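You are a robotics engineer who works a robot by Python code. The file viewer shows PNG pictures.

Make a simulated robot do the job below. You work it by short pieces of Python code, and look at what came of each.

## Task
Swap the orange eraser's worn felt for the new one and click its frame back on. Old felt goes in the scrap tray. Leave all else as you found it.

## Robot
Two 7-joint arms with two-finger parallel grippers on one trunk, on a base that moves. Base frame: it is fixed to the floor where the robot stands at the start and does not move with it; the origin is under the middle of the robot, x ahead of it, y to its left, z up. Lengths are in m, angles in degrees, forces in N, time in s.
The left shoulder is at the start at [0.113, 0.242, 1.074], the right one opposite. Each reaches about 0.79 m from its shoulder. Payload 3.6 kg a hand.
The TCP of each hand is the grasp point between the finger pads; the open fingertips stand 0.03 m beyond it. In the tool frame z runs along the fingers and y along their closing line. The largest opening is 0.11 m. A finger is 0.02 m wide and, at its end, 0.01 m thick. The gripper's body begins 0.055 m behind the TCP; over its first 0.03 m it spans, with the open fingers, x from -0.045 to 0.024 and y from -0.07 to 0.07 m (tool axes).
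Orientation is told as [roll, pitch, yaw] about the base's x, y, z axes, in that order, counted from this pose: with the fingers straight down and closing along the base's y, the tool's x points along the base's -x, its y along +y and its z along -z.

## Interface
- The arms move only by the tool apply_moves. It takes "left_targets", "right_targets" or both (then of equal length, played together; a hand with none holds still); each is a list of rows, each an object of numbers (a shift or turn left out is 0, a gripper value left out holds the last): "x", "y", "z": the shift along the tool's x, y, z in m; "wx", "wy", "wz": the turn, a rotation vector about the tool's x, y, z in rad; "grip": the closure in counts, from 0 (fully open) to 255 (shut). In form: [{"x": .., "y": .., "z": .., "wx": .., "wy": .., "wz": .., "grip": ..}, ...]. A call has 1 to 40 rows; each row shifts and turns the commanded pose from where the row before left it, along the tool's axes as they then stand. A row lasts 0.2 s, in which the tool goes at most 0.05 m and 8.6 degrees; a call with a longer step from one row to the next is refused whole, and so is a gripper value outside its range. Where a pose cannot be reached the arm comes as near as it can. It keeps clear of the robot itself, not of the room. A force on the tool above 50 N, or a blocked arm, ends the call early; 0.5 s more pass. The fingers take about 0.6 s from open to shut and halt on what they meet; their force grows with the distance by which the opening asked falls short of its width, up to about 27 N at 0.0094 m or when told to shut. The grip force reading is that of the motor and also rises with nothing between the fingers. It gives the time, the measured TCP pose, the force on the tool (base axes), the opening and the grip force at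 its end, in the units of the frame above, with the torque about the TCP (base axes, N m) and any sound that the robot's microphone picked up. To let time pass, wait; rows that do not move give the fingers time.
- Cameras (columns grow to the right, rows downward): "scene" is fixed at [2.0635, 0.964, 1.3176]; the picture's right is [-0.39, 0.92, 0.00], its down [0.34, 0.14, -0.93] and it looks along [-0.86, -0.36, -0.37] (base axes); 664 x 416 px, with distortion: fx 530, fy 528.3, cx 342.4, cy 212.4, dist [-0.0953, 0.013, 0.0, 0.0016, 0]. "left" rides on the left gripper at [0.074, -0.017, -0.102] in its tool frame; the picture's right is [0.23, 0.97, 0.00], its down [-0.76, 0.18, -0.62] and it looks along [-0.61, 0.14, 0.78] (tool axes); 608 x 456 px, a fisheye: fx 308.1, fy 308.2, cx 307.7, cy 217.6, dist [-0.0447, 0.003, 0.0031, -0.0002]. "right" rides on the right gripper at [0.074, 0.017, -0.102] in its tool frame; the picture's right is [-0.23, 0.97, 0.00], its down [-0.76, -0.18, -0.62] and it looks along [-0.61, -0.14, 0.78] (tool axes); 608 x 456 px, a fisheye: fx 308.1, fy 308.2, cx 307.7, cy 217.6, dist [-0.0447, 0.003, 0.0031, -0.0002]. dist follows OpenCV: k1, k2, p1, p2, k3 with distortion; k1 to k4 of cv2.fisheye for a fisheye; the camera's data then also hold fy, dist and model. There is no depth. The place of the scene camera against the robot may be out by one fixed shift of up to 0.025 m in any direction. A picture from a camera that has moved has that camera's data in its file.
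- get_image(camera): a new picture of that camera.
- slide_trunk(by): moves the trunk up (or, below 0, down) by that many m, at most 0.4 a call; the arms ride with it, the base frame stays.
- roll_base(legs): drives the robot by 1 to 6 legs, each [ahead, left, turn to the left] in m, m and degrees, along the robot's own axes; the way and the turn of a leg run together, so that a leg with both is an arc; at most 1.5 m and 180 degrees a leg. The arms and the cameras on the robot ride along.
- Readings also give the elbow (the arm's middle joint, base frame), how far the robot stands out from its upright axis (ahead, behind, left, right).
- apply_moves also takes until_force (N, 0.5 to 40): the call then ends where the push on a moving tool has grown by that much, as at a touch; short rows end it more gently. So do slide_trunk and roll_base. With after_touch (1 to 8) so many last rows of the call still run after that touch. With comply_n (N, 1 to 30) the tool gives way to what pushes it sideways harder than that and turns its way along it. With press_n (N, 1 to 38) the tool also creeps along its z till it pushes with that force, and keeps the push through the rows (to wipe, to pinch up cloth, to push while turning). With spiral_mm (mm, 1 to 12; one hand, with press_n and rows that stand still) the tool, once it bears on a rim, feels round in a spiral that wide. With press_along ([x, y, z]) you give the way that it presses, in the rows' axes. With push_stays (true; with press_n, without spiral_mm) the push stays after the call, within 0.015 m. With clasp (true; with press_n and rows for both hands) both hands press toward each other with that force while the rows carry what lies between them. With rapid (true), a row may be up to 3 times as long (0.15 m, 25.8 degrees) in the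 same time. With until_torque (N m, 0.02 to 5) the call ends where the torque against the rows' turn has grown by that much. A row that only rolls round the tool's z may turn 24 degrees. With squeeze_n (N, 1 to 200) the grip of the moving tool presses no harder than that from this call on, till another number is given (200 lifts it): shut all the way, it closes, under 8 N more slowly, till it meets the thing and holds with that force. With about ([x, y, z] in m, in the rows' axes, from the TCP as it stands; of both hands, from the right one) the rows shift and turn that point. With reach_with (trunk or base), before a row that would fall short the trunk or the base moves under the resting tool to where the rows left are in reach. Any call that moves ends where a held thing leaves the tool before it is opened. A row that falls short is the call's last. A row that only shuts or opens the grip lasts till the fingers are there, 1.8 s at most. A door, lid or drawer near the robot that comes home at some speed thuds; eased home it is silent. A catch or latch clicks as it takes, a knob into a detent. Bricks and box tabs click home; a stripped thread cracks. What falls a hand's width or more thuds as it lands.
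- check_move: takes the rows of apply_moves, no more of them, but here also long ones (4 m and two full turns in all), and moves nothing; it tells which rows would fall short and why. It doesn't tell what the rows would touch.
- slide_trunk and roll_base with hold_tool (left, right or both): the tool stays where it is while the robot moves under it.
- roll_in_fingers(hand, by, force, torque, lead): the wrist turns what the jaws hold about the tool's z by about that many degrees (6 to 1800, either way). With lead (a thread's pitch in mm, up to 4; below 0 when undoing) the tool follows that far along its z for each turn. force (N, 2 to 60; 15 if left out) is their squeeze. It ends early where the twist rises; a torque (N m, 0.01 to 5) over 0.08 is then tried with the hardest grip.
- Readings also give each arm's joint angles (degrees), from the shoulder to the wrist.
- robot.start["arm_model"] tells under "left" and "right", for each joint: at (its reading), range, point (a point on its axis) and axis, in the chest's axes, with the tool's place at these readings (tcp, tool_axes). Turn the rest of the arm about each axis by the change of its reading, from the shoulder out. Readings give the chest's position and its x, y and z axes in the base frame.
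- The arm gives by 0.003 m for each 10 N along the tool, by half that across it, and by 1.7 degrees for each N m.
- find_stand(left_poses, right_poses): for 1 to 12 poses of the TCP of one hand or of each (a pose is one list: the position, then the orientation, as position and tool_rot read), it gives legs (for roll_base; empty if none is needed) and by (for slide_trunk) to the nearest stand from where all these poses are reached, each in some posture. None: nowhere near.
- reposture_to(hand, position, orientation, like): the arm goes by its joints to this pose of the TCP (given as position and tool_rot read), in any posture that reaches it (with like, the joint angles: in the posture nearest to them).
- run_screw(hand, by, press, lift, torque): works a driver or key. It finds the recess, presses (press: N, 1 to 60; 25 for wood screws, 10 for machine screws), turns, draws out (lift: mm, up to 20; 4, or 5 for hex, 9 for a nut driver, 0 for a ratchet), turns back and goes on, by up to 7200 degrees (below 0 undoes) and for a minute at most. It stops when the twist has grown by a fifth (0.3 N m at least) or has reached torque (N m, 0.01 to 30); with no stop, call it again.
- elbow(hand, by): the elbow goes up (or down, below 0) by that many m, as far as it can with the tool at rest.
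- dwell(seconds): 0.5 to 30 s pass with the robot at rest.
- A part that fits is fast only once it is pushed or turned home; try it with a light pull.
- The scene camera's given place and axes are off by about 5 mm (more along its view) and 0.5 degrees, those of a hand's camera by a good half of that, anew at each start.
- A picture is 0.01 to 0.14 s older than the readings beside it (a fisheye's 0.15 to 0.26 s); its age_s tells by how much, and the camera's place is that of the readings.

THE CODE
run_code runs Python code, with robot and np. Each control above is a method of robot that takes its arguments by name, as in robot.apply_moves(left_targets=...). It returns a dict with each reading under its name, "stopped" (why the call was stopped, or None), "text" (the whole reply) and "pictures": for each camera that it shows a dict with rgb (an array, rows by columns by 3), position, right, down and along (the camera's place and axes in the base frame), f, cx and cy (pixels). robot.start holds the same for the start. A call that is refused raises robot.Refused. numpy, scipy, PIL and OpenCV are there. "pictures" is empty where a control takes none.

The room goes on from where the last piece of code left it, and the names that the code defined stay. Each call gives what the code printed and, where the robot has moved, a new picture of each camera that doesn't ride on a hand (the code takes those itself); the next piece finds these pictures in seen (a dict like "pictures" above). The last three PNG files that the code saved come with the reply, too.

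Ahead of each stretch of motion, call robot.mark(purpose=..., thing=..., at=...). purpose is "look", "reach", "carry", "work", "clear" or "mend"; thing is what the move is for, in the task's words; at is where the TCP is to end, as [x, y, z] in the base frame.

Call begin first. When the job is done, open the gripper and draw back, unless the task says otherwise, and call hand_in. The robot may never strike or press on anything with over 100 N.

Request:
begin()

```text
The code runs in /workdir/runs/start0.
time: 0.0
left_position: [0.2254, 0.5796, 0.9966]
left_tool_rot: [0.0, 0.0, 0.0]
left_ft_force: [0.3, 0.5, -0.2]
left_torque: [0.0, 0.02, 0.01]
left_width: 0.1098
left_finger_force: 0.1
left_joint angles: [109.4, 17.9, 69.9, 114.7, 29.1, 133.0, -3.9]
left_elbow: [0.4001, 0.3634, 1.1068]
right_position: [0.4114, 0.0314, 0.907]
right_tool_rot: [0.1, 0.1, -0.2]
right_ft_force: [0.1, 0.2, -0.4]
right_torque: [-0.01, -0.04, 0.0]
right_width: 0.1101
right_finger_force: 0.0
right_joint angles: [116.6, 8.0, -96.6, 107.1, -110.5, 98.4, -112.2]
right_elbow: [0.4203, -0.2553, 1.1335]
trunk travel left (down, up): [-0.192, 0.571]
robot x, y, heading: [0.0019, -0.002, 0.0]
stands out: [0.49, 0.27, 0.65, 0.314]
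chest position: [0.0942, 0.0003, 1.0788]
chest axes: [[0.9653, -0.0001, -0.2613], [0.0, 1.0, -0.0002], [0.2613, 0.0002, 0.9653]]
at 0 s; pictures: scene
```

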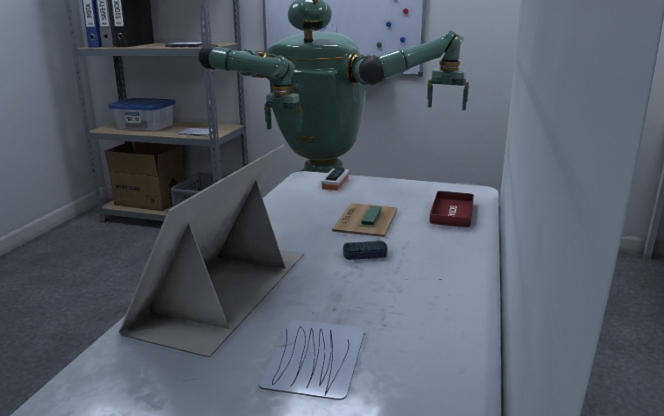

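```python
from PIL import Image
import cv2, os
print(robot.start.keys())
sc=robot.start['pictures']['scene']
print({k:v for k,v in sc.items() if k!='rgb'})
def save(p,name,crop=None,s=1):
    im=Image.fromarray(p['rgb'] if isinstance(p,dict) else p)
    if crop: im=im.crop(crop)
    im=im.resize((int(im.width*s),int(im.height*s)),Image.BICUBIC); im.save(name)
save(sc,'sc.png',(290,150,500,280),6)
L=robot.get_image(camera='left'); R=robot.get_image(camera='right')
print(L.keys()); 
pl=L['pictures']['left']; pr=R['pictures']['right']
print({k:v for k,v in pl.items() if k!='rgb'})
save(pl,'l.png',None,2); save(pr,'r.png',None,2)
print(robot.start['arm_model'])
```

```text
dict_keys(['stopped', 'text', 'time', 'left_position', 'left_tool_rot', 'left_ft_force', 'left_torque', 'left_width', 'left_finger_force', 'left_joint angles', 'left_elbow', 'right_position', 'right_tool_rot', 'right_ft_force', 'right_torque', 'right_width', 'right_finger_force', 'right_joint angles', 'right_elbow', 'trunk travel left (down, up)', 'robot x, y, heading', 'stands out', 'chest position', 'chest axes', 'pictures', 'arm_model'])
{'position': array([2.0635, 0.964 , 1.3176]), 'right': array([-0.3863,  0.9224,  0.    ]), 'down': array([ 0.3421,  0.1432, -0.9287]), 'along': array([-0.8566, -0.3587, -0.3708]), 'f': 530.0, 'cx': 342.4, 'cy': 212.4, 'fy': 528.3, 'dist': array([-0.0953,  0.013 ,  0.    ,  0.0016,  0.    ]), 'model': 'radial', 'age_s': 0.087}
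dict_keys(['stopped', 'text', 'taken', 'pictures'])
{'position': array([0.1513, 0.5631, 1.0992]), 'right': array([-0.2273,  0.9738, -0.0012]), 'down': array([0.7618, 0.1785, 0.6228]), 'along': array([ 0.6067,  0.1407, -0.7823]), 'f': 308.1, 'cx': 307.7, 'cy': 217.6, 'fy': 308.2, 'dist': array([-0.0447,  0.003 ,  0.0031, -0.0002]), 'model': 'fisheye', 'age_s': 0.202}
{'left': {'at': [109.4, 17.87, 69.92, 114.7, 29.09, 133.04, -3.9], 'range': [[-66.0, 170.0], [-23.0, 147.0], [-147.0, 147.0], [2.0, 144.0], [-164.0, 164.0], [-164.0, 164.0], [-172.0, 172.0]], 'point': [[0.0193, 0.1735, 0.0002], [0.0193, 0.2415, 0.0002], [0.1033, 0.2702, 0.0298], [0.288, 0.3633, 0.1056], [0.2402, 0.4453, 0.1237], [0.0981, 0.5793, 0.1384], [0.1125, 0.5793, 0.0853]], 'axis': [[0.0001, -1.0, -0.0002], [-0.3327, -0.0002, 0.943], [-0.8976, -0.3068, -0.3167], [-0.2131, -0.3269, 0.9207], [0.7257, -0.6839, -0.0748], [-0.0738, -0.8641, 0.498], [-0.2612, -0.0003, 0.9653]], 'slides': [False, False, False, False, False, False, False], 'tcp': [0.1477, 0.5793, -0.045], 'tool_axes': [[-0.9653, 0.0, -0.2612], [-0.0001, 1.0, 0.0002], [0.2612, 0.0003, -0.9653]]}, 'right': {'at': [116.56, 7.99, -96.62, 107.07, -110.54, 98.36, -112.17], 'range': [[-66.0, 170.0], [-23.0, 147.0], [-147.0, 147.0], [2.0, 144.0], [-164.0, 164.0], [-164.0, 164.0], [-172.0, 172.0]], 'point': [[0.0193, -0.1739, 0.0001], [0.0193, -0.2419, 0.0001], [0.1022, -0.2549, 0.0416], [0.3007, -0.2566, 0.1372], [0.3183, -0.1616, 0.1336], [0.3002, 0.0305, 0.1004], [0.3145, 0.0306, 0.0473]], 'axis': [[0.0001, -1.0, -0.0002], [0.4476, 0.0002, -0.8942], [0.8855, -0.139, 0.4433], [-0.4303, 0.114, 0.8954], [-0.0927, 0.9812, -0.1695], [-0.6437, 0.3296, -0.6907], [0.2599, 0.0015, -0.9656]], 'slides': [False, False, False, False, False, False, False], 'tcp':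 [0.3495, 0.0308, -0.0831], 'tool_axes': [[-0.9656, 0.0026, -0.2599], [0.0021, 1.0, 0.0021], [0.2599, 0.0015, -0.9656]]}}
at 0 s; pictures: sc.png, l.png, r.png
```

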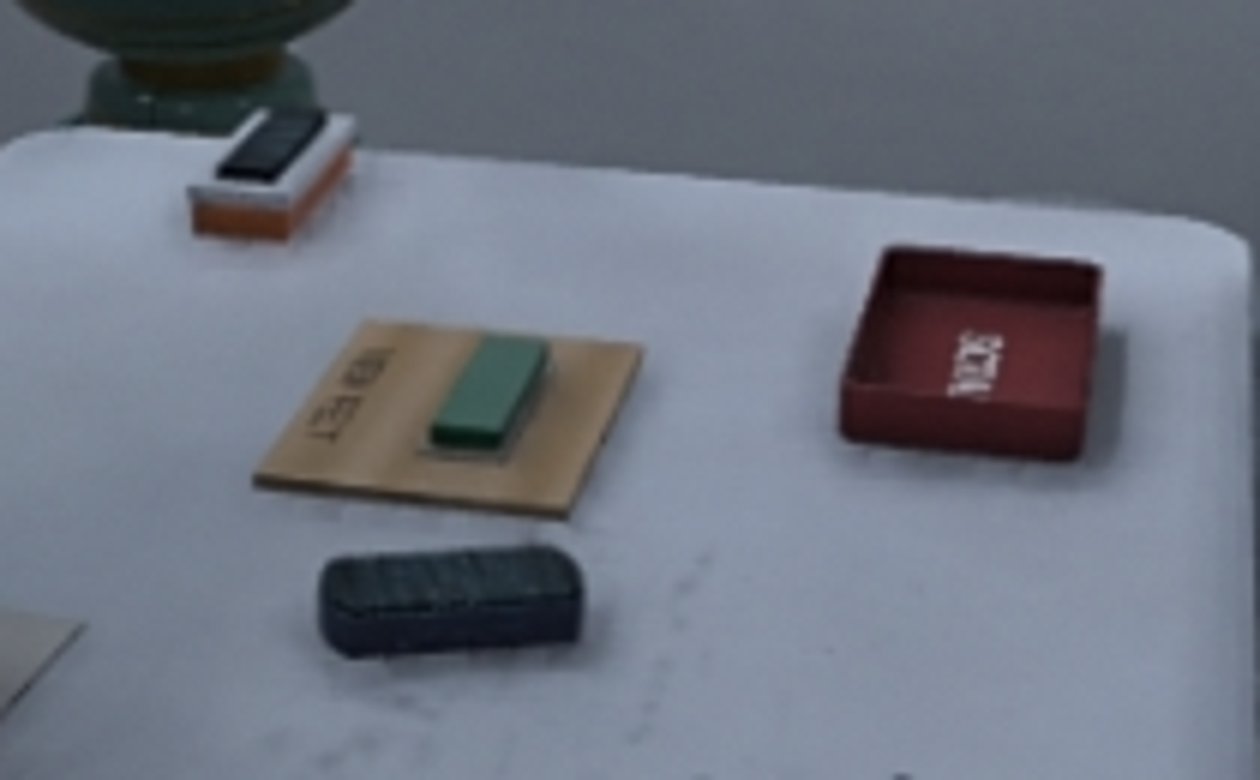

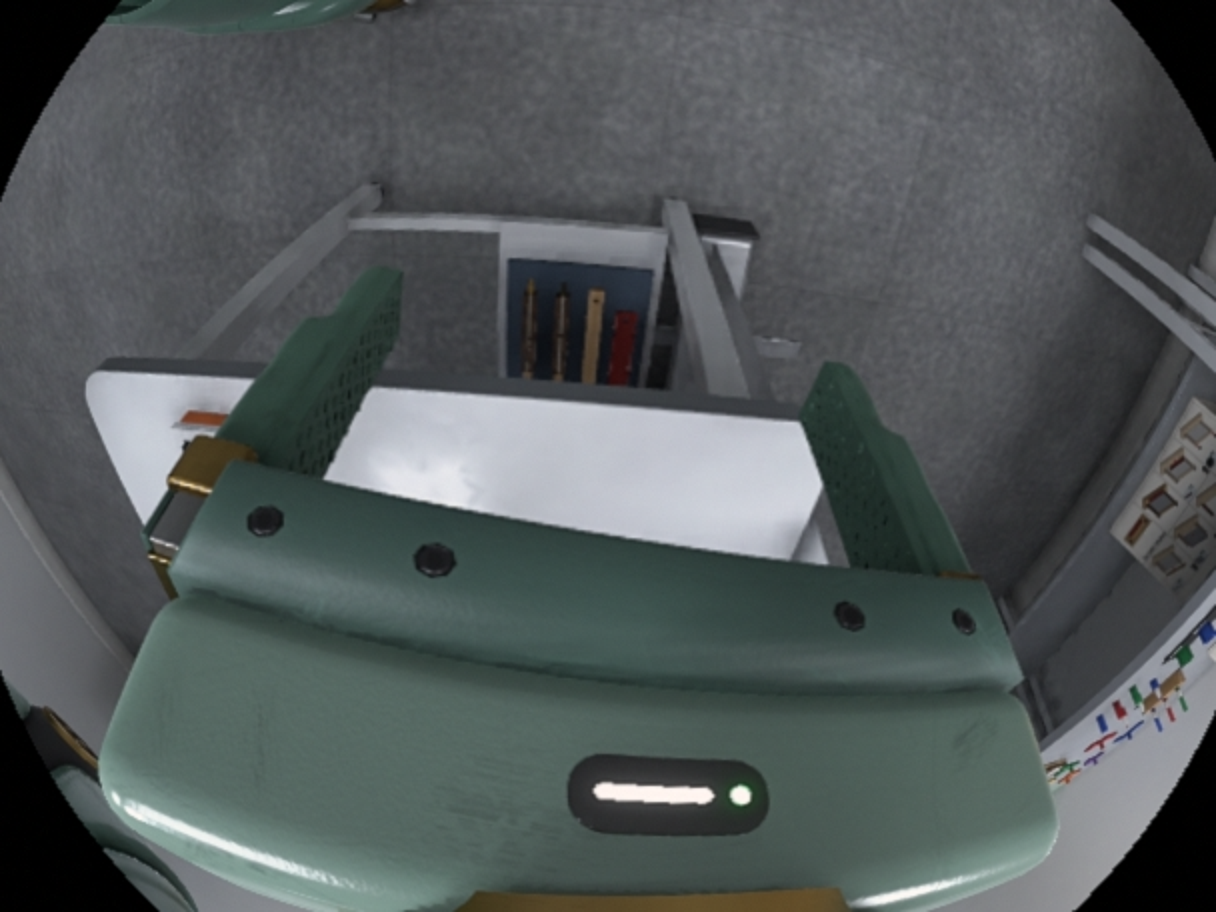

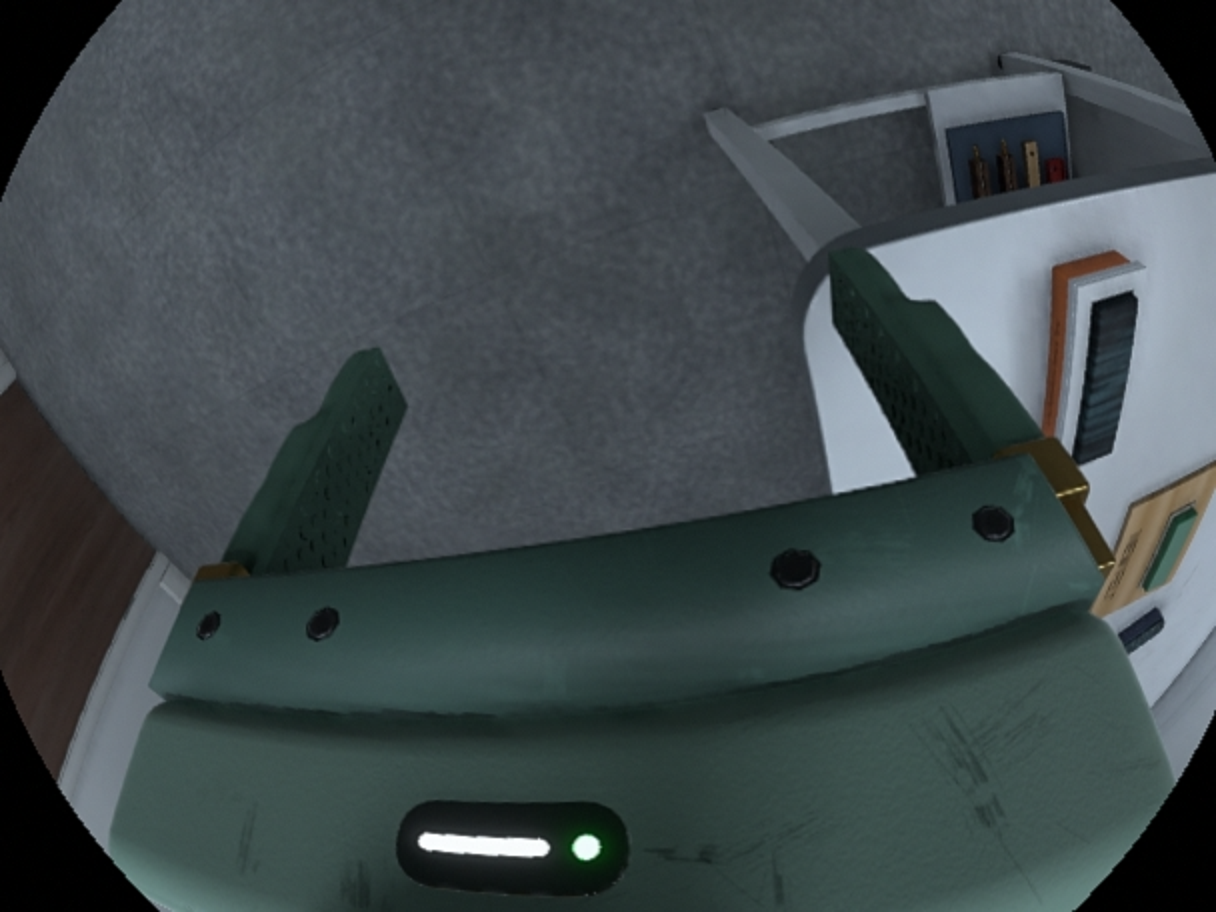

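```python
from scipy.spatial.transform import Rotation as Rot
def K_(p): return np.array([[p['f'],0,p['cx']],[0,p.get('fy',p['f']),p['cy']],[0,0,1.]])
def Rm(p): return np.stack([p['right'],p['down'],p['along']],1)
def ray(p,u,v):
    pt=np.array([[[u,v]]],float)
    if p['model']=='fisheye': n=cv2.fisheye.undistortPoints(pt,K_(p),np.array(p['dist'],float))[0,0]
    else: n=cv2.undistortPoints(pt,K_(p),np.array(p['dist'],float))[0,0]
    d=Rm(p)@np.array([n[0],n[1],1]); return np.array(p['position']),d/np.linalg.norm(d)
def proj(p,X):
    X=np.atleast_2d(np.array(X,float)); c=(X-p['position'])@Rm(p)
    if p['model']=='fisheye':
        r=np.hypot(c[:,0],c[:,1]); th=np.arctan2(r,c[:,2]); k=p['dist']
        td=th*(1+k[0]*th**2+k[1]*th**4+k[2]*th**6+k[3]*th**8); r=np.maximum(r,1e-12)
        return np.stack([p['f']*td*c[:,0]/r+p['cx'],p['fy']*td*c[:,1]/r+p['cy']],1)
    return cv2.projectPoints(c,np.zeros(3),np.zeros(3),K_(p),np.array(p['dist'],float))[0][:,0]
def onz(p,u,v,z):
    o,d=ray(p,u,v); return o+d*(z-o[2])/d[2]
def tri(obs):
    A=np.zeros((3,3));b=np.zeros(3);rs=[]
    for p,u,v in obs:
        o,d=ray(p,u,v); M=np.eye(3)-np.outer(d,d);A+=M;b+=M@o;rs.append((M,o))
    X=np.linalg.solve(A,b); return X,[float(np.linalg.norm(M@(X-o))) for M,o in rs]
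from PIL import ImageDraw
def zoom(p,name,crop,s,gain=1,pts=None,step=10):
    a=np.clip(p['rgb'].astype(float)*gain,0,255).astype(np.uint8)
    im=Image.fromarray(a).crop(crop); im=im.resize((im.width*s,im.height*s),Image.BICUBIC)
    d=ImageDraw.Draw(im)
    for u in range((crop[0]//step+1)*step,crop[2],step):
        x=(u-crop[0]+.5)*s; d.line([x,0,x,8],fill='yellow'); d.text((x-8,9),str(u),fill='yellow')
    for v in range((crop[1]//step+1)*step,crop[3],step):
        y=(v-crop[1]+.5)*s; d.line([0,y,8,y],fill='yellow'); d.text((10,y-5),str(v),fill='yellow')
    if pts is not None:
        for u,v in proj(p,pts):
            x=(u-crop[0]+.5)*s;y=(v-crop[1]+.5)*s; d.ellipse([x-2,y-2,x+2,y+2],fill='red')
    im.save(name)
def avgimg(cam,n=6):
    ps=[robot.get_image(camera=cam)['pictures'][cam] for i in range(n)]
    p=dict(ps[-1]); p['rgb']=np.mean([q['rgb'].astype(float) for q in ps],0).round().astype(np.uint8); return p
pr0=avgimg('right'); sc0=avgimg('scene'); pl0=avgimg('left')
zoom(pr0,'a.png',(490,110,608,240),8,1.4)
zoom(sc0,'b.png',(310,158,365,198),20,1.4,step=5)
zoom(pl0,'c.png',(40,170,140,250),10,1.1)
```

```text
at 0 s; pictures: a.png, b.png, c.png
```

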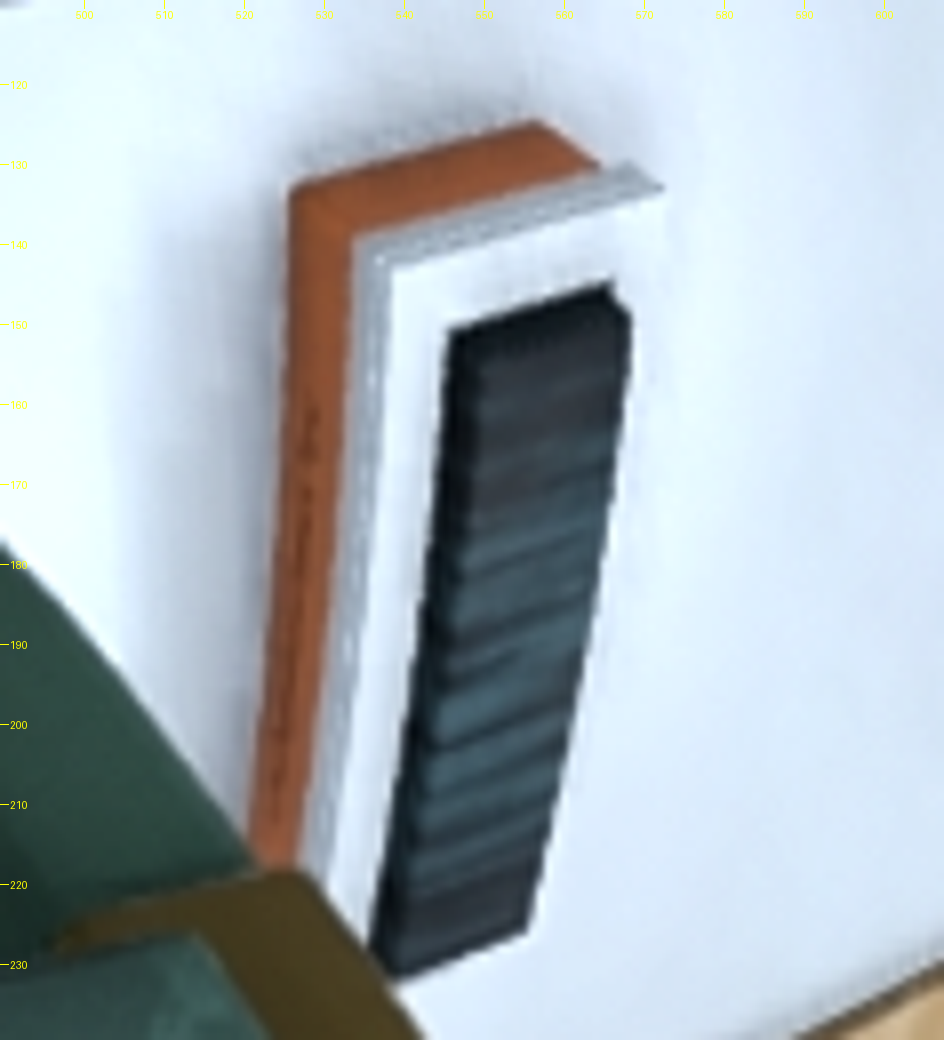

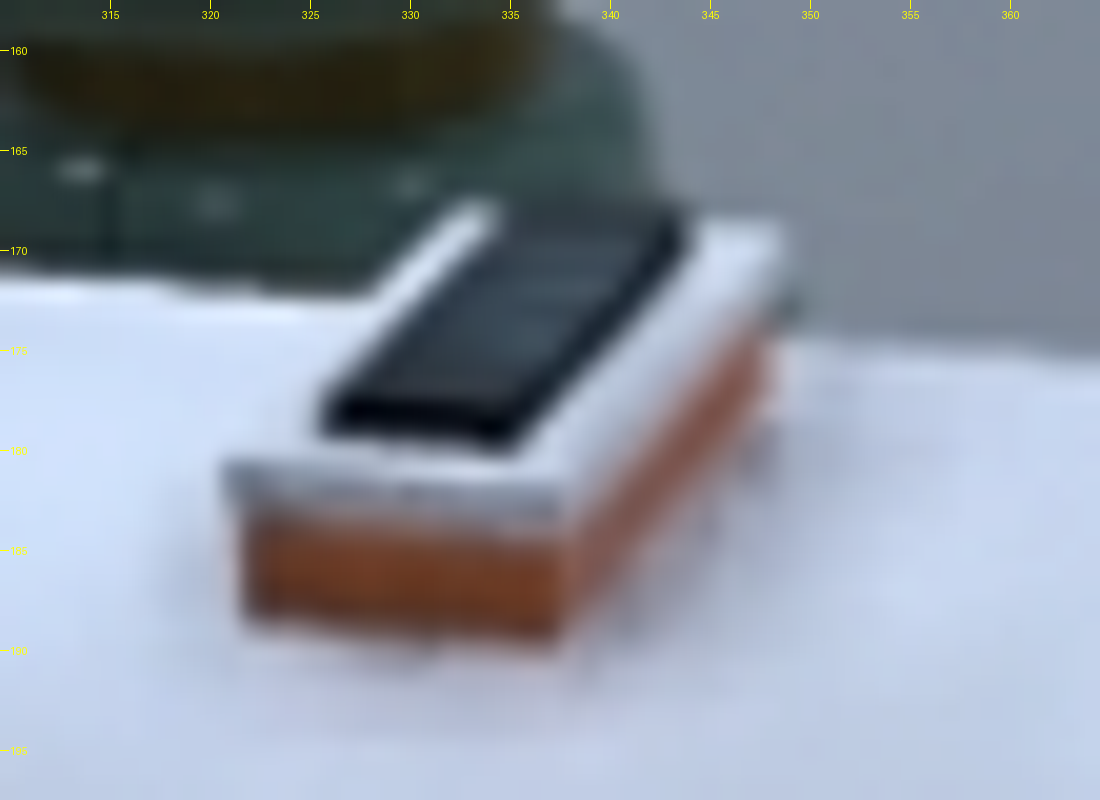

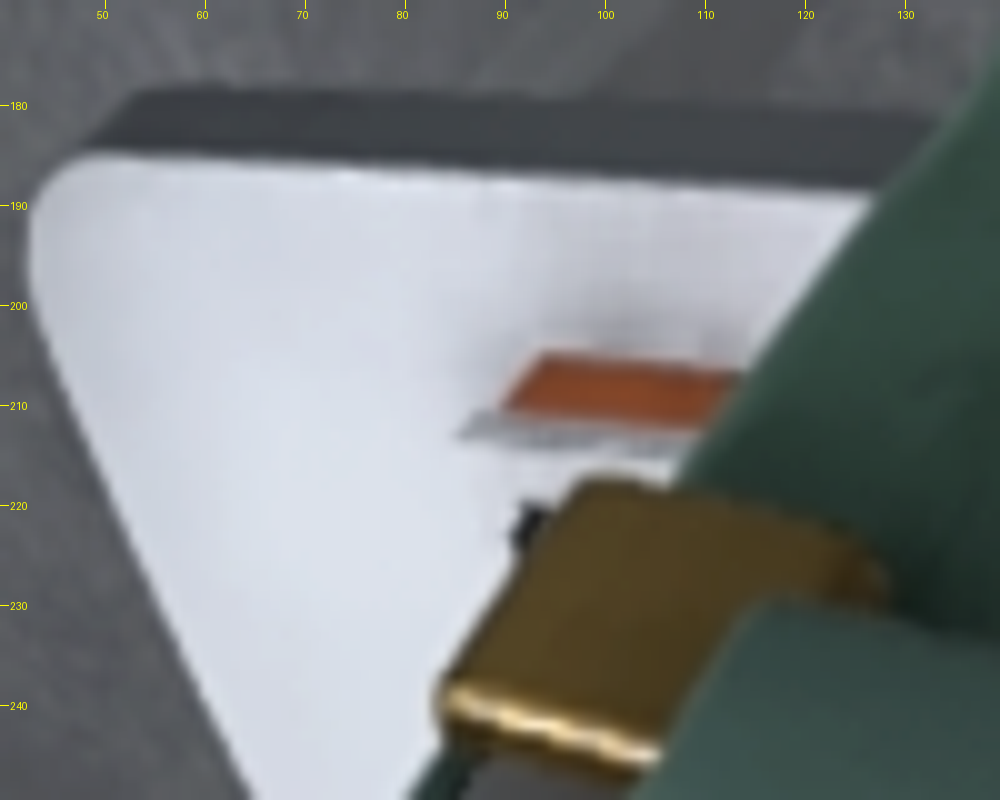

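```python
np.set_printoptions(precision=4,suppress=True,linewidth=160)
print('body bottom near right',tri([(pr0,525.7,133),(pl0,94,204.7)]))
print('frame top near right',tri([(pr0,538.3,143.5),(pl0,85.2,213.2)]),tri([(pr0,538.3,143.5),(sc0,332.7,167.6)]))
print('frame top near left',tri([(pr0,572.3,133),(sc0,348.8,168.6)]))
print('felt top far left',tri([(pr0,555.5,226),(sc0,334.7,177.8)]))
print('felt top far right',tri([(pr0,539.5,232),(sc0,325.7,177.2)]))
print('felt top near left',tri([(pr0,568.3,148.7),(sc0,343.5,167.5)]))
zoom(pr0,'a.png',(530,215,608,345),8,1.4)
zoom(sc0,'b.png',(320,180,490,270),8,1.4,step=10)
save(sc0,'c.png',None,2)
```

```text
body bottom near right (array([0.4786, 0.2604, 0.7494]), [0.00036909608132867184, 0.0003690960813284336])
frame top near right (array([0.4768, 0.258 , 0.777 ]), [0.00012691302713562874, 0.00012691302713604377]) (array([0.4708, 0.2562, 0.7854]), [0.004937561927377247, 0.004937561927377319])
frame top near left (array([0.4632, 0.3122, 0.7851]), [0.005841358086953415, 0.0058413580869534605])
felt top far left (array([0.5897, 0.3153, 0.7918]), [0.004965344418661865, 0.004965344418661883])
felt top far right (array([0.5922, 0.2855, 0.7916]), [0.004198565968773605, 0.004198565968773651])
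felt top near left (array([0.4776, 0.2997, 0.7925]), [0.004584256091252105, 0.0045842560912519705])
at 0 s; pictures: a.png, b.png, c.png
```

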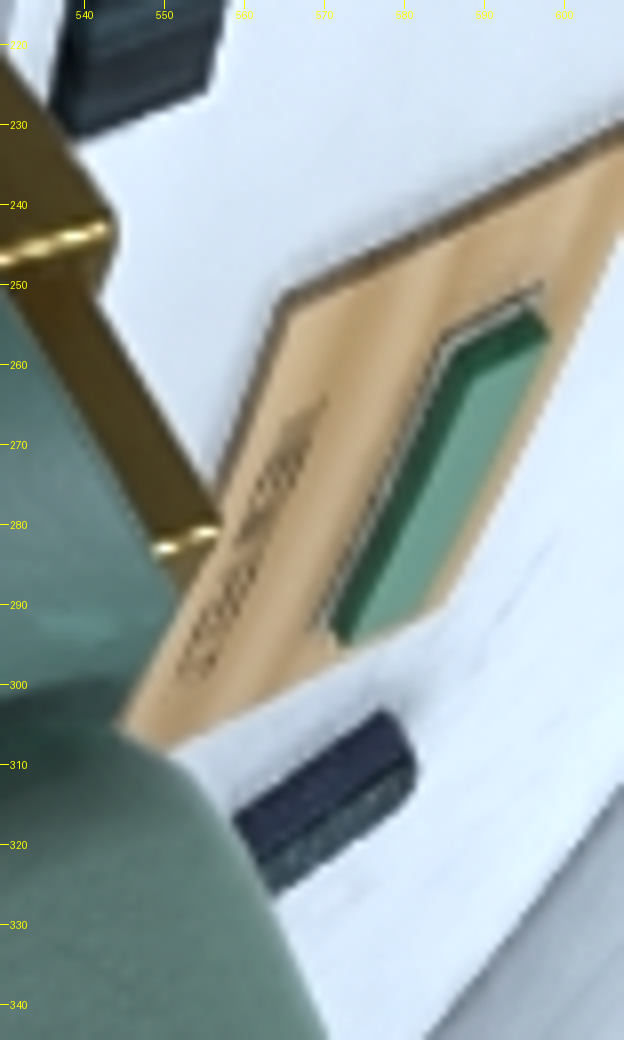

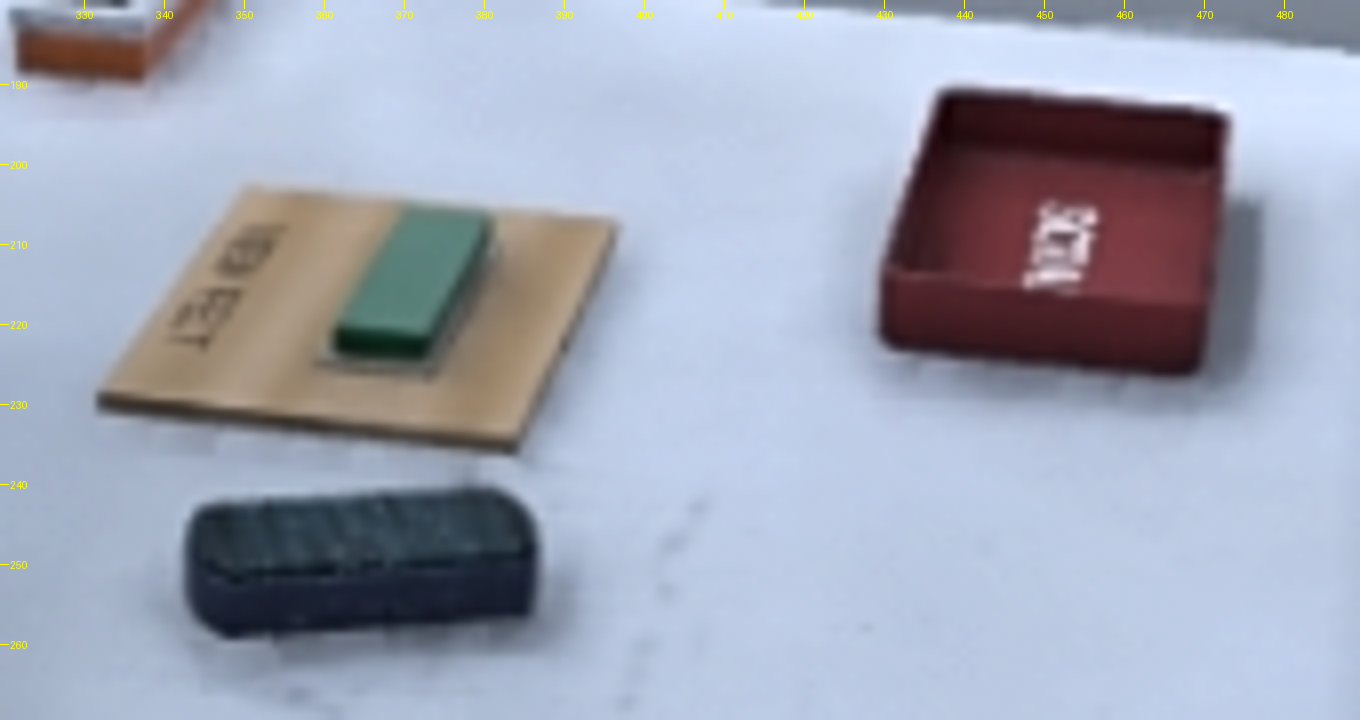

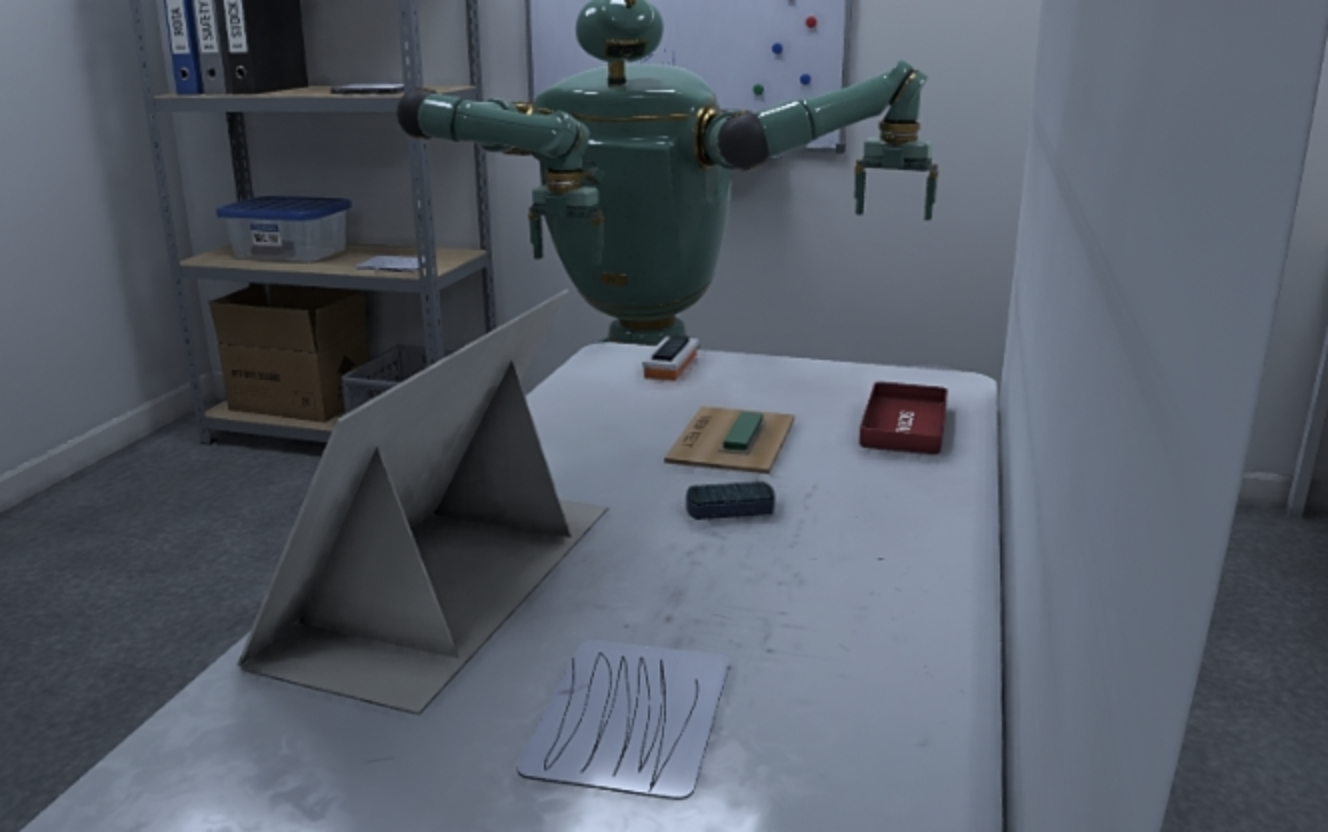

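```python
ZT=0.75
print('pr0')
for n,u,v,z in [('body nr',525.7,133,ZT),('body nl',556.8,124.3,ZT),('frame nr',538.3,143.5,.777),('frame nl',572.3,133,.777),('felt fl',555.5,226,.784),('felt fr',539.5,232,.784),('felt nl',568.3,148.7,.784),('card nr',565,252,.754),('card fl',585.3,290,.754),('new nl top',598,256.5,.768),('new fr top',573,295,.768)]:
    print(n,onz(pr0,u,v,z))
print('scene')
for n,u,v,z in [('frame nr',332.7,167.6,.777),('frame nl',348.8,168.6,.777),('frame fr',320.5,180.3,.777),('frame fl',338,181.5,.777),('felt fl',334.7,177.8,.784),('felt fr',325.7,177.2,.784),('card nr',350,202.5,.754),('card fl',384,234,.754),('card fr',331.5,228.7,.754),('card nl',397,207,.754),('new nl top',381,206,.768),('new fr top',361,220,.768),
  ('tray fr',429.5,222.5,ZT),('tray fl',469.5,226.5,ZT),('tray top nr',437,190.3,.78),('tray top nl',473.5,193.5,.78),
  ('table nr',295,171,ZT),('table nl',498,187,ZT),('table r',13,415,ZT),('table l',501,415,ZT),('stand a',120,333,ZT),('stand b',210,356,ZT),('stand c',303,254,ZT),('wb',259,385,ZT),('wb',365,327,ZT),('blue',347,259,ZT),('blue',386,256,ZT)]:
    print(n,onz(sc0,u,v,z))
for u,v in [(403,165),(416,245),(440,121),(605,87)]: print(onz(pr0,u,v,ZT))
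for u,v in [(55,185),(125,188),(200,195),(390,210),(64,249)]: print(onz(pl0,u,v,ZT))
```

```text
pr0
body nr [0.4779 0.2596 0.75  ]
body nl [0.4705 0.3111 0.75  ]
frame nr [0.477  0.2581 0.777 ]
frame nl [0.4687 0.3138 0.777 ]
felt fl [0.599  0.3185 0.784 ]
felt fr [0.6016 0.2888 0.784 ]
felt nl [0.4837 0.3034 0.784 ]
card nr [0.7072 0.41   0.754 ]
card fl [0.8903 0.5788 0.754 ]
new nl top [0.7421 0.5197 0.768 ]
new fr top [0.8566 0.5041 0.768 ]
scene
frame nr [0.4369 0.2461 0.777 ]
frame nl [0.4263 0.3025 0.777 ]
frame fr [0.582  0.2665 0.777 ]
frame fl [0.5715 0.3238 0.777 ]
felt fl [0.5599 0.3072 0.784 ]
felt fr [0.5654 0.2776 0.784 ]
card nr [0.6783 0.4088 0.754 ]
card fl [0.86   0.5774 0.754 ]
card fr [0.881  0.4374 0.754 ]
card nl [0.6597 0.5505 0.754 ]
new nl top [0.7048 0.5157 0.768 ]
new fr top [0.8256 0.5001 0.768 ]
tray fr [0.729  0.6659 0.75  ]
tray fl [0.7145 0.7737 0.75  ]
tray top nr [0.5406 0.6405 0.78  ]
tray top nl [0.5261 0.7495 0.78  ]
table nr [0.4462 0.1017 0.75  ]
table nl [0.3434 0.8021 0.75  ]
table r [1.7115 0.2746 0.75  ]
table l [1.4143 0.948  0.75  ]
stand a [1.4741 0.267  0.75  ]
stand b [1.4619 0.4631 0.75  ]
stand c [1.0398 0.4321 0.75  ]
wb [1.4931 0.5802 0.75  ]
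wb [1.2727 0.6787 0.75  ]
blue [1.0233 0.5402 0.75  ]
blue [0.9726 0.6204 0.75  ]
[0.4948 0.1087 0.75  ]
[0.6095 0.1207 0.75  ]
[0.4532 0.15   0.75  ]
[0.4216 0.4071 0.75  ]
[0.4529 0.1667 0.75  ]
[0.4297 0.3367 0.75  ]
[0.417  0.4659 0.75  ]
[0.3809 0.7396 0.75  ]
[0.6296 0.1261 0.75  ]
at 0 s; pictures: none, as the robot has not moved
```

```python
def rect(p,o,ex,ey,w,h,res=0.0002,gain=1):
    us=np.arange(0,w,res); vs=np.arange(0,h,res)
    U,V=np.meshgrid(us,vs); X=np.array(o)+U[...,None]*np.array(ex)+V[...,None]*np.array(ey)
    m=proj(p,X.reshape(-1,3)).reshape(U.shape+(2,)).astype(np.float32)
    a=cv2.remap(p['rgb'],m[...,0],m[...,1],cv2.INTER_CUBIC)
    return np.clip(a.astype(float)*gain,0,255).astype(np.uint8)
a=np.radians(8.2); EX=np.array([np.cos(a),np.sin(a),0]); EY=np.array([-np.sin(a),np.cos(a),0]); EZ=np.array([0,0,1.])
im=rect(pr0,np.array([0.4779,0.2596,0.79])-0.01*EX,EX,-EZ,0.16,0.05,0.00015,1.6); save(im,'a.png')
im=rect(sc0,[0.3,1.0,0.75],[1,0,0],[0,-1,0],1.3,1.0,0.0012,1.4); save(im,'b.png')
print(robot.find_stand(left_poses=[[0.545,0.296,0.80,0,0,8],[0.80,0.512,0.79,0,0,8],[0.66,0.71,0.80,0,0,8]],right_poses=[[0.545,0.296,0.80,0,0,8]])['text'])
print(robot.find_stand(left_poses=[[0.545,0.296,0.80,0,0,8],[0.80,0.512,0.79,0,0,8],[0.66,0.71,0.80,0,0,8],[0.52,0.293,0.81,0,-45,8]],right_poses=[[0.545,0.296,0.80,0,0,188]])['text'])
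```

```text
legs: [[0.225, 0.15, 0.0]]
by: 0.0
legs: [[0.15, 0.375, 0.0], [0.0, 0.0, -15.0]]
by: 0.1
at 0 s; pictures: scene, a.png, b.png
```

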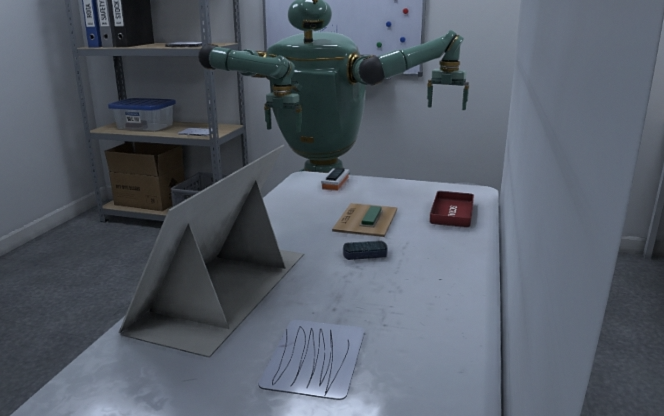

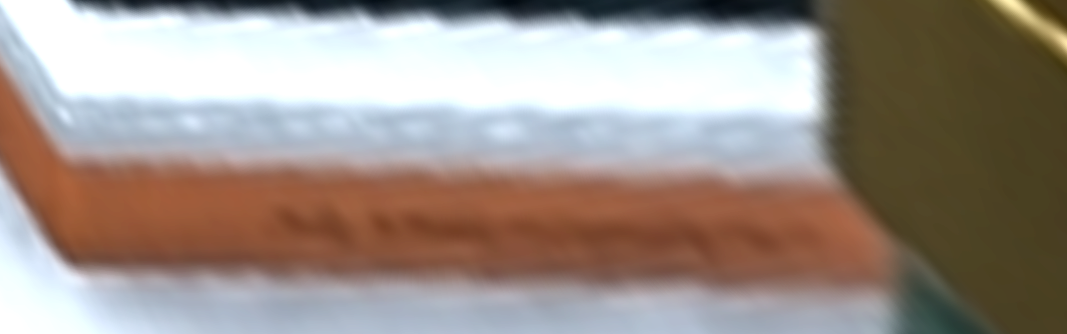

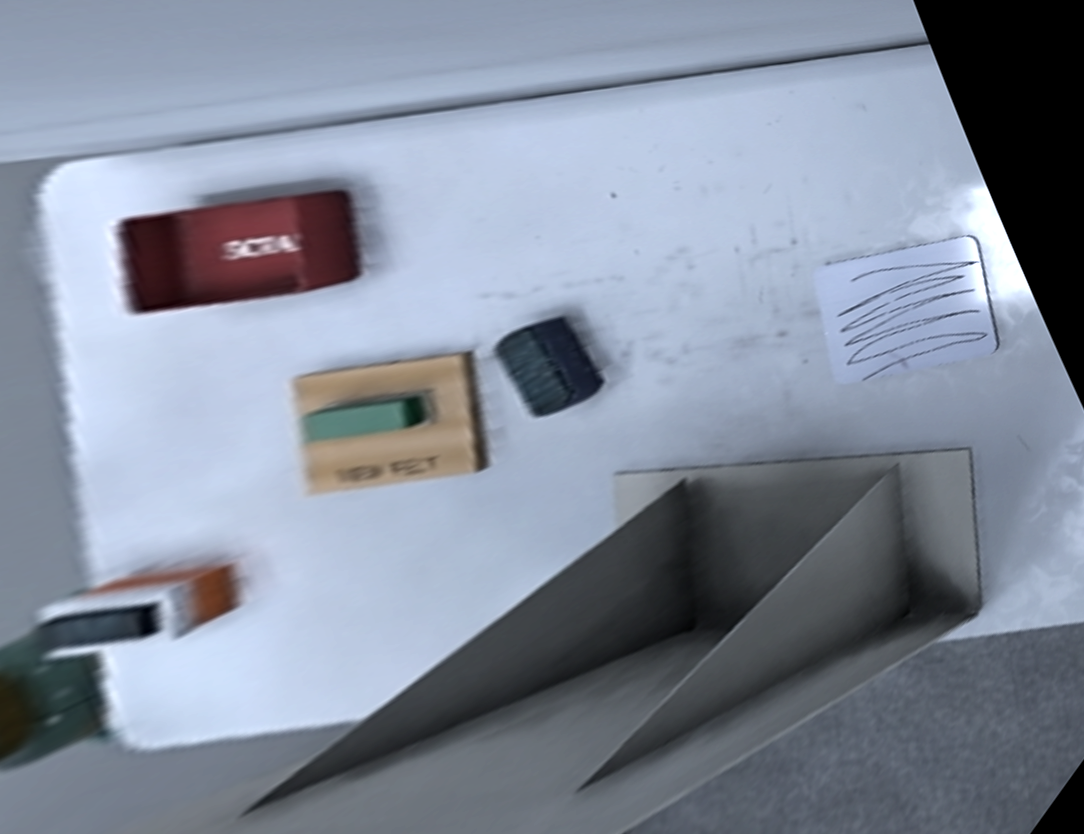

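```python
from scipy.optimize import least_squares
AM=robot.start['arm_model']
R0=np.diag([-1.,1,-1])
def rpy2R(r): return Rot.from_euler('xyz',r,degrees=True).as_matrix()@R0
def R2rpy(R): return Rot.from_matrix(R@R0.T).as_euler('xyz',degrees=True)
def rod(ax,t):
    ax=np.array(ax)/np.linalg.norm(ax); Kx=np.array([[0,-ax[2],ax[1]],[ax[2],0,-ax[0]],[-ax[1],ax[0],0]])
    return np.eye(3)+np.sin(t)*Kx+(1-np.cos(t))*Kx@Kx
def fk(h,q):
    m=AM[h]; R=np.eye(3); t=np.zeros(3); pts=[]
    for i in range(7):
        p=np.array(m['point'][i]); pts.append(R@p+t)
        Ri=rod(m['axis'][i],np.radians(q[i]-m['at'][i])); t=t+R@(p-Ri@p); R=R@Ri
    return R@np.array(m['tcp'])+t, R@np.array(m['tool_axes']).T, np.array(pts)
def chest(x,y,hd,dz=0):
    Rz=rod([0,0,1],np.radians(hd)); C=np.array(robot.start['chest axes']).T
    return np.array([x,y,dz])+Rz@np.array([0.0923,0.0023,1.0788]), Rz@C
def ik(h,P,R,ch,q0,w=0.002):
    cp,cR=ch; Pc=cR.T@(np.array(P)-cp); Rc=cR.T@R; rg=np.array(AM[h]['range'])
    def f(q):
        p,r,_=fk(h,q); return np.r_[(p-Pc)*1000,Rot.from_matrix(r@Rc.T).as_rotvec()*200,(q-q0)*w]
    q0=np.array(q0,float); s=least_squares(f,np.clip(q0,rg[:,0]+3.1,rg[:,1]-3.1),bounds=(rg[:,0]+3,rg[:,1]-3),max_nfev=60)
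    p,r,pts=fk(h,s.x); return s.x,np.linalg.norm(s.fun[:6]),pts@cR.T+cp
ch=chest(0.0019,-0.002,0)
for h in ['left','right']:
    p,r,pts=fk(h,robot.start[h+'_joint angles']); print(ch[0]+ch[1]@p,R2rpy(ch[1]@r)); print(pts@ch[1].T+ch[0])
def test(st,Ls,Rs):
    ch=chest(*st); print('stand',st)
    for h,ps in (('left',Ls),('right',Rs)):
        q=robot.start[h+'_joint angles']
        for p in ps:
            q,e,pts=ik(h,p[:3],rpy2R(p[3:]),ch,q); print(' ',h,p,q.round(0),'err %.1f'%e,'elb',pts[3].round(2))
test((0.14,0.25,8),[[0.535,0.295,0.805,0,-50,8],[0.545,0.296,0.805,0,0,8],[0.66,0.71,0.80,0,0,8],[0.80,0.512,0.79,0,0,8],[0.79,0.512,0.79,0,-25,8]],[[0.545,0.296,0.80,0,0,8],[0.545,0.296,0.80,0,0,98],[0.545,0.296,0.80,0,0,188]])
test((0.70,-0.17,98),[[0.535,0.295,0.805,0,-50,8],[0.545,0.296,0.805,0,0,8],[0.66,0.71,0.80,0,0,8],[0.80,0.512,0.79,0,0,8]],[[0.545,0.296,0.80,0,0,98],[0.545,0.296,0.80,0,0,188]])
```

```text
[0.2247 0.5797 0.9967] [0.0241 0.0394 0.0087]
[[0.1129 0.1738 1.0739]
 [0.1129 0.2418 1.0739]
 [0.2017 0.2705 1.0805]
 [0.3997 0.3637 1.1054]
 [0.3583 0.4457 1.1354]
 [0.2249 0.5796 1.1867]
 [0.2249 0.5797 1.1317]]
[0.4097 0.0309 0.9076] [ 0.0517  0.095  -0.1216]
[[ 0.1129 -0.1736  1.0739]
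 [ 0.1129 -0.2416  1.0739]
 [ 0.2037 -0.2546  1.0924]
 [ 0.4203 -0.2564  1.1329]
 [ 0.4363 -0.1613  1.1249]
 [ 0.4101  0.0307  1.0976]
 [ 0.41    0.0308  1.0426]]
stand (0.14, 0.25, 8)
  left [0.535, 0.295, 0.805, 0, -50, 8] [112. -20. 144. 141.  63. 156. -38.] err 264.2 elb [0.53 0.46 1.09]
  left [0.545, 0.296, 0.805, 0, 0, 8] [ 91. -20. 144.   5.   3. 132. 149.] err 198.4 elb [0.51 0.46 0.98]
  left [0.66, 0.71, 0.8, 0, 0, 8] [118. -15. 127.  81.  50.  71. 104.] err 0.0 elb [0.52 0.49 1.12]
  left [0.8, 0.512, 0.79, 0, 0, 8] [106. -20. 129.  33.  31.  84. 149.] err 0.0 elb [0.53 0.46 1.06]
  left [0.79, 0.512, 0.79, 0, -25, 8] [115. -20. 144.  54.  48.  52. 139.] err 52.8 elb [0.52 0.46 1.1 ]
  right [0.545, 0.296, 0.8, 0, 0, 8] [ 105.   14. -106.  112. -123.   90. -108.] err 0.0 elb [0.6  0.02 1.07]
  right [0.545, 0.296, 0.8, 0, 0, 98] [ 139.   -8. -140.  118.  -90.   34. -169.] err 23.0 elb [0.54 0.13 1.23]
  right [0.545, 0.296, 0.8, 0, 0, 188] [ 157.  -20. -144.  130. -154.    7. -169.] err 76.2 elb [0.46 0.18 1.29]
stand (0.7, -0.17, 98)
  left [0.535, 0.295, 0.805, 0, -50, 8] [116. -20. 144.  94.  56. 120. -24.] err 64.7 elb [0.49 0.21 1.11]
  left [0.545, 0.296, 0.805, 0, 0, 8] [ 95. -20. 144.   5. -11. 130.  61.] err 141.0 elb [0.49 0.21 1.  ]
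  left [0.66, 0.71, 0.8, 0, 0, 8] [ 98. -20. 144.   5.  29.  58.  87.] err 182.7 elb [0.49 0.21 1.01]
  left [0.8, 0.512, 0.79, 0, 0, 8] [ 95. -20. 144.   5.  43.  82.  74.] err 183.4 elb [0.49 0.21 1.  ]
  right [0.545, 0.296, 0.8, 0, 0, 98] [ 104.   -5. -105.   78. -114.   90. -124.] err 0.0 elb [0.82 0.27 1.06]
  right [0.545, 0.296, 0.8, 0, 0, 188] [ 133.  -17. -136.   98.  -90.   38. -169.] err 60.2 elb [0.78 0.22 1.19]
at 0 s; pictures: none, as the robot has not moved
```

```python
def ikm(h,P,R,ch,q0,qn=None,w=0.02):
    # ik with preference for mid-range
    cp,cR=ch; Pc=cR.T@(np.array(P)-cp); Rc=cR.T@R; rg=np.array(AM[h]['range']); mid=rg.mean(1); half=(rg[:,1]-rg[:,0])/2
    def f(q):
        p,r,_=fk(h,q); return np.r_[(p-Pc)*1000,Rot.from_matrix(r@Rc.T).as_rotvec()*200,((q-mid)/half)**3*2]
    s=least_squares(f,np.clip(np.array(q0,float),rg[:,0]+3.1,rg[:,1]-3.1),bounds=(rg[:,0]+3,rg[:,1]-3),max_nfev=80)
    p,r,pts=fk(h,s.x); return s.x,np.linalg.norm(s.fun[:6]),pts@cR.T+cp
def test(st,Ls,Rs,ql=[70,30,-60,100,-110,90,-100],qr=None):
    ch=chest(*st); print('stand',st)
    for h,ps,q in (('left',Ls,ql),('right',Rs,qr or robot.start['right_joint angles'])):
        for p in ps:
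            q,e,pts=ikm(h,p[:3],rpy2R(p[3:]),ch,q); print(' ',h,p,q.round(0),'err %.1f'%e,'elb',pts[3].round(2))
import time; t=time.time()
rng=np.random.default_rng(0)
ch=chest(0.14,0.25,8)
for h in ['left','right']:
  rg=np.array(AM[h]['range'])
  for i in range(10):
    q,e,pts=ikm(h,[0.545,0.296,0.805],rpy2R([0,0,8]),ch,rng.uniform(rg[:,0],rg[:,1]))
    if e<2: print(h,q.round(0),pts[3].round(2))
print(time.time()-t)
```

```text
left [ 109.    9. -108.  108. -117.   86. -105.] [0.52 0.57 1.08]
left [ 109.    9. -108.  108. -117.   86. -105.] [0.52 0.57 1.08]
left [ 109.    9. -108.  108. -117.   86. -105.] [0.52 0.57 1.08]
right [ 100.   16. -100.  112.  111.  -98.  128.] [0.59 0.01 1.04]
right [ 100.   16. -100.  112.  111.  -98.  128.] [0.59 0.01 1.04]
right [ 116.   10. -116.  112.  113.  -75.  120.] [0.59 0.04 1.12]
2.5080339908599854
at 0 s; pictures: none, as the robot has not moved
```

```python
zoom(pl0,'a.png',(160,70,460,300),4,1.3,step=20)
for n,u,v,z in [('leg r foot',187,94,0),('leg l foot',337,101,0),('part foot',376,112,0),('part foot2',347,108,0),('x',398,174,0)]:
    print(n,onz(pl0,u,v,z))
print('leg r foot',onz(pr0,357,56,0),'leg l',onz(pr0,504,29,0))
print('stretcher r end',tri([(pl0,175,110),(pr0,378,64)]),'shelf',tri([(pl0,250,112),(pr0,463,46)]))
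for v in [0,60,120,160,190]:
    pass
zoom(sc0,'b.png',(400,0,664,416),3,1.3,step=20)
def Rside(th):
    t=np.radians(th); z=-np.sin(t)*EY-np.cos(t)*EZ; x=-np.cos(t)*EY+np.sin(t)*EZ
    return np.stack([x,np.cross(z,x),z],1)
rp=list(R2rpy(Rside(70)).round(1)); print(rp)
for st in [(0.17,0.2,8),(0.19,0.18,15)]:
    test(st,[[0.541,0.324,0.803]+rp,[0.545,0.296,0.805,0,0,8],[0.65,0.70,0.80,0,0,8],[0.80,0.512,0.79,0,0,8]],[[0.545,0.296,0.80,0,0,8],[0.56,0.12,0.85,0,0,8]])
```

```text
leg r foot [0.5223 0.1758 0.    ]
leg l foot [0.4468 0.7412 0.    ]
part foot [0.4493 0.8959 0.    ]
part foot2 [0.4642 0.7847 0.    ]
x [0.6855 1.0808 0.    ]
leg r foot [0.5069 0.172  0.    ] leg l [0.4388 0.748  0.    ]
stretcher r end (array([0.512 , 0.2029, 0.1912]), [0.006137092487839383, 0.00613709248783945]) shelf (array([0.4777, 0.457 , 0.2049]), [0.005686104001923332, 0.005686104001923389])
[np.float64(0.0), np.float64(70.0), np.float64(98.2)]
stand (0.17, 0.2, 8)
  left [0.541, 0.324, 0.803, np.float64(0.0), np.float64(70.0), np.float64(98.2)] [ 46.  56. -63. 122. -79.  38. -76.] err 0.0 elb [0.32 0.71 0.91]
  left [0.545, 0.296, 0.805, 0, 0, 8] [ 110.   18. -110.  121. -121.   85. -102.] err 0.0 elb [0.54 0.57 1.09]
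  left [0.65, 0.7, 0.8, 0, 0, 8] [ 130.   55. -144.   91.  -96.   66. -169.] err 17.4 elb [0.39 0.73 1.13]
  left [0.8, 0.512, 0.79, 0, 0, 8] [ 110.   21. -124.   58.  -90.   76. -169.] err 9.8 elb [0.53 0.59 1.09]
  right [0.545, 0.296, 0.8, 0, 0, 8] [ 108.    3. -108.  107. -118.   86. -101.] err 0.0 elb [0.62 0.03 1.08]
  right [0.56, 0.12, 0.85, 0, 0, 8] [ 113.   39. -106.  134. -121.   93. -113.] err 0.0 elb [ 0.59 -0.16  1.1 ]
stand (0.19, 0.18, 15)
  left [0.541, 0.324, 0.803, np.float64(0.0), np.float64(70.0), np.float64(98.2)] [ 49.  51. -65. 119. -80.  44. -79.] err 0.0 elb [0.3 0.7 0.9]
  left [0.545, 0.296, 0.805, 0, 0, 8] [ 110.   13. -110.  119. -120.   85. -105.] err 0.0 elb [0.52 0.57 1.09]
  left [0.65, 0.7, 0.8, 0, 0, 8] [ 128.   46. -144.   88.  -92.   62. -169.] err 23.9 elb [0.39 0.71 1.14]
  left [0.8, 0.512, 0.79, 0, 0, 8] [ 110.   14. -124.   56.  -90.   75. -169.] err 17.7 elb [0.52 0.57 1.08]
  right [0.545, 0.296, 0.8, 0, 0, 8] [ 108.    7. -108.  113. -120.   86.  -91.] err 0.0 elb [0.66 0.05 1.08]
  right [0.56, 0.12, 0.85, 0, 0, 8] [ 113.   43. -107.  141. -122.   94. -104.] err 5.4 elb [ 0.65 -0.15  1.1 ]
at 0 s; pictures: a.png, b.png
```

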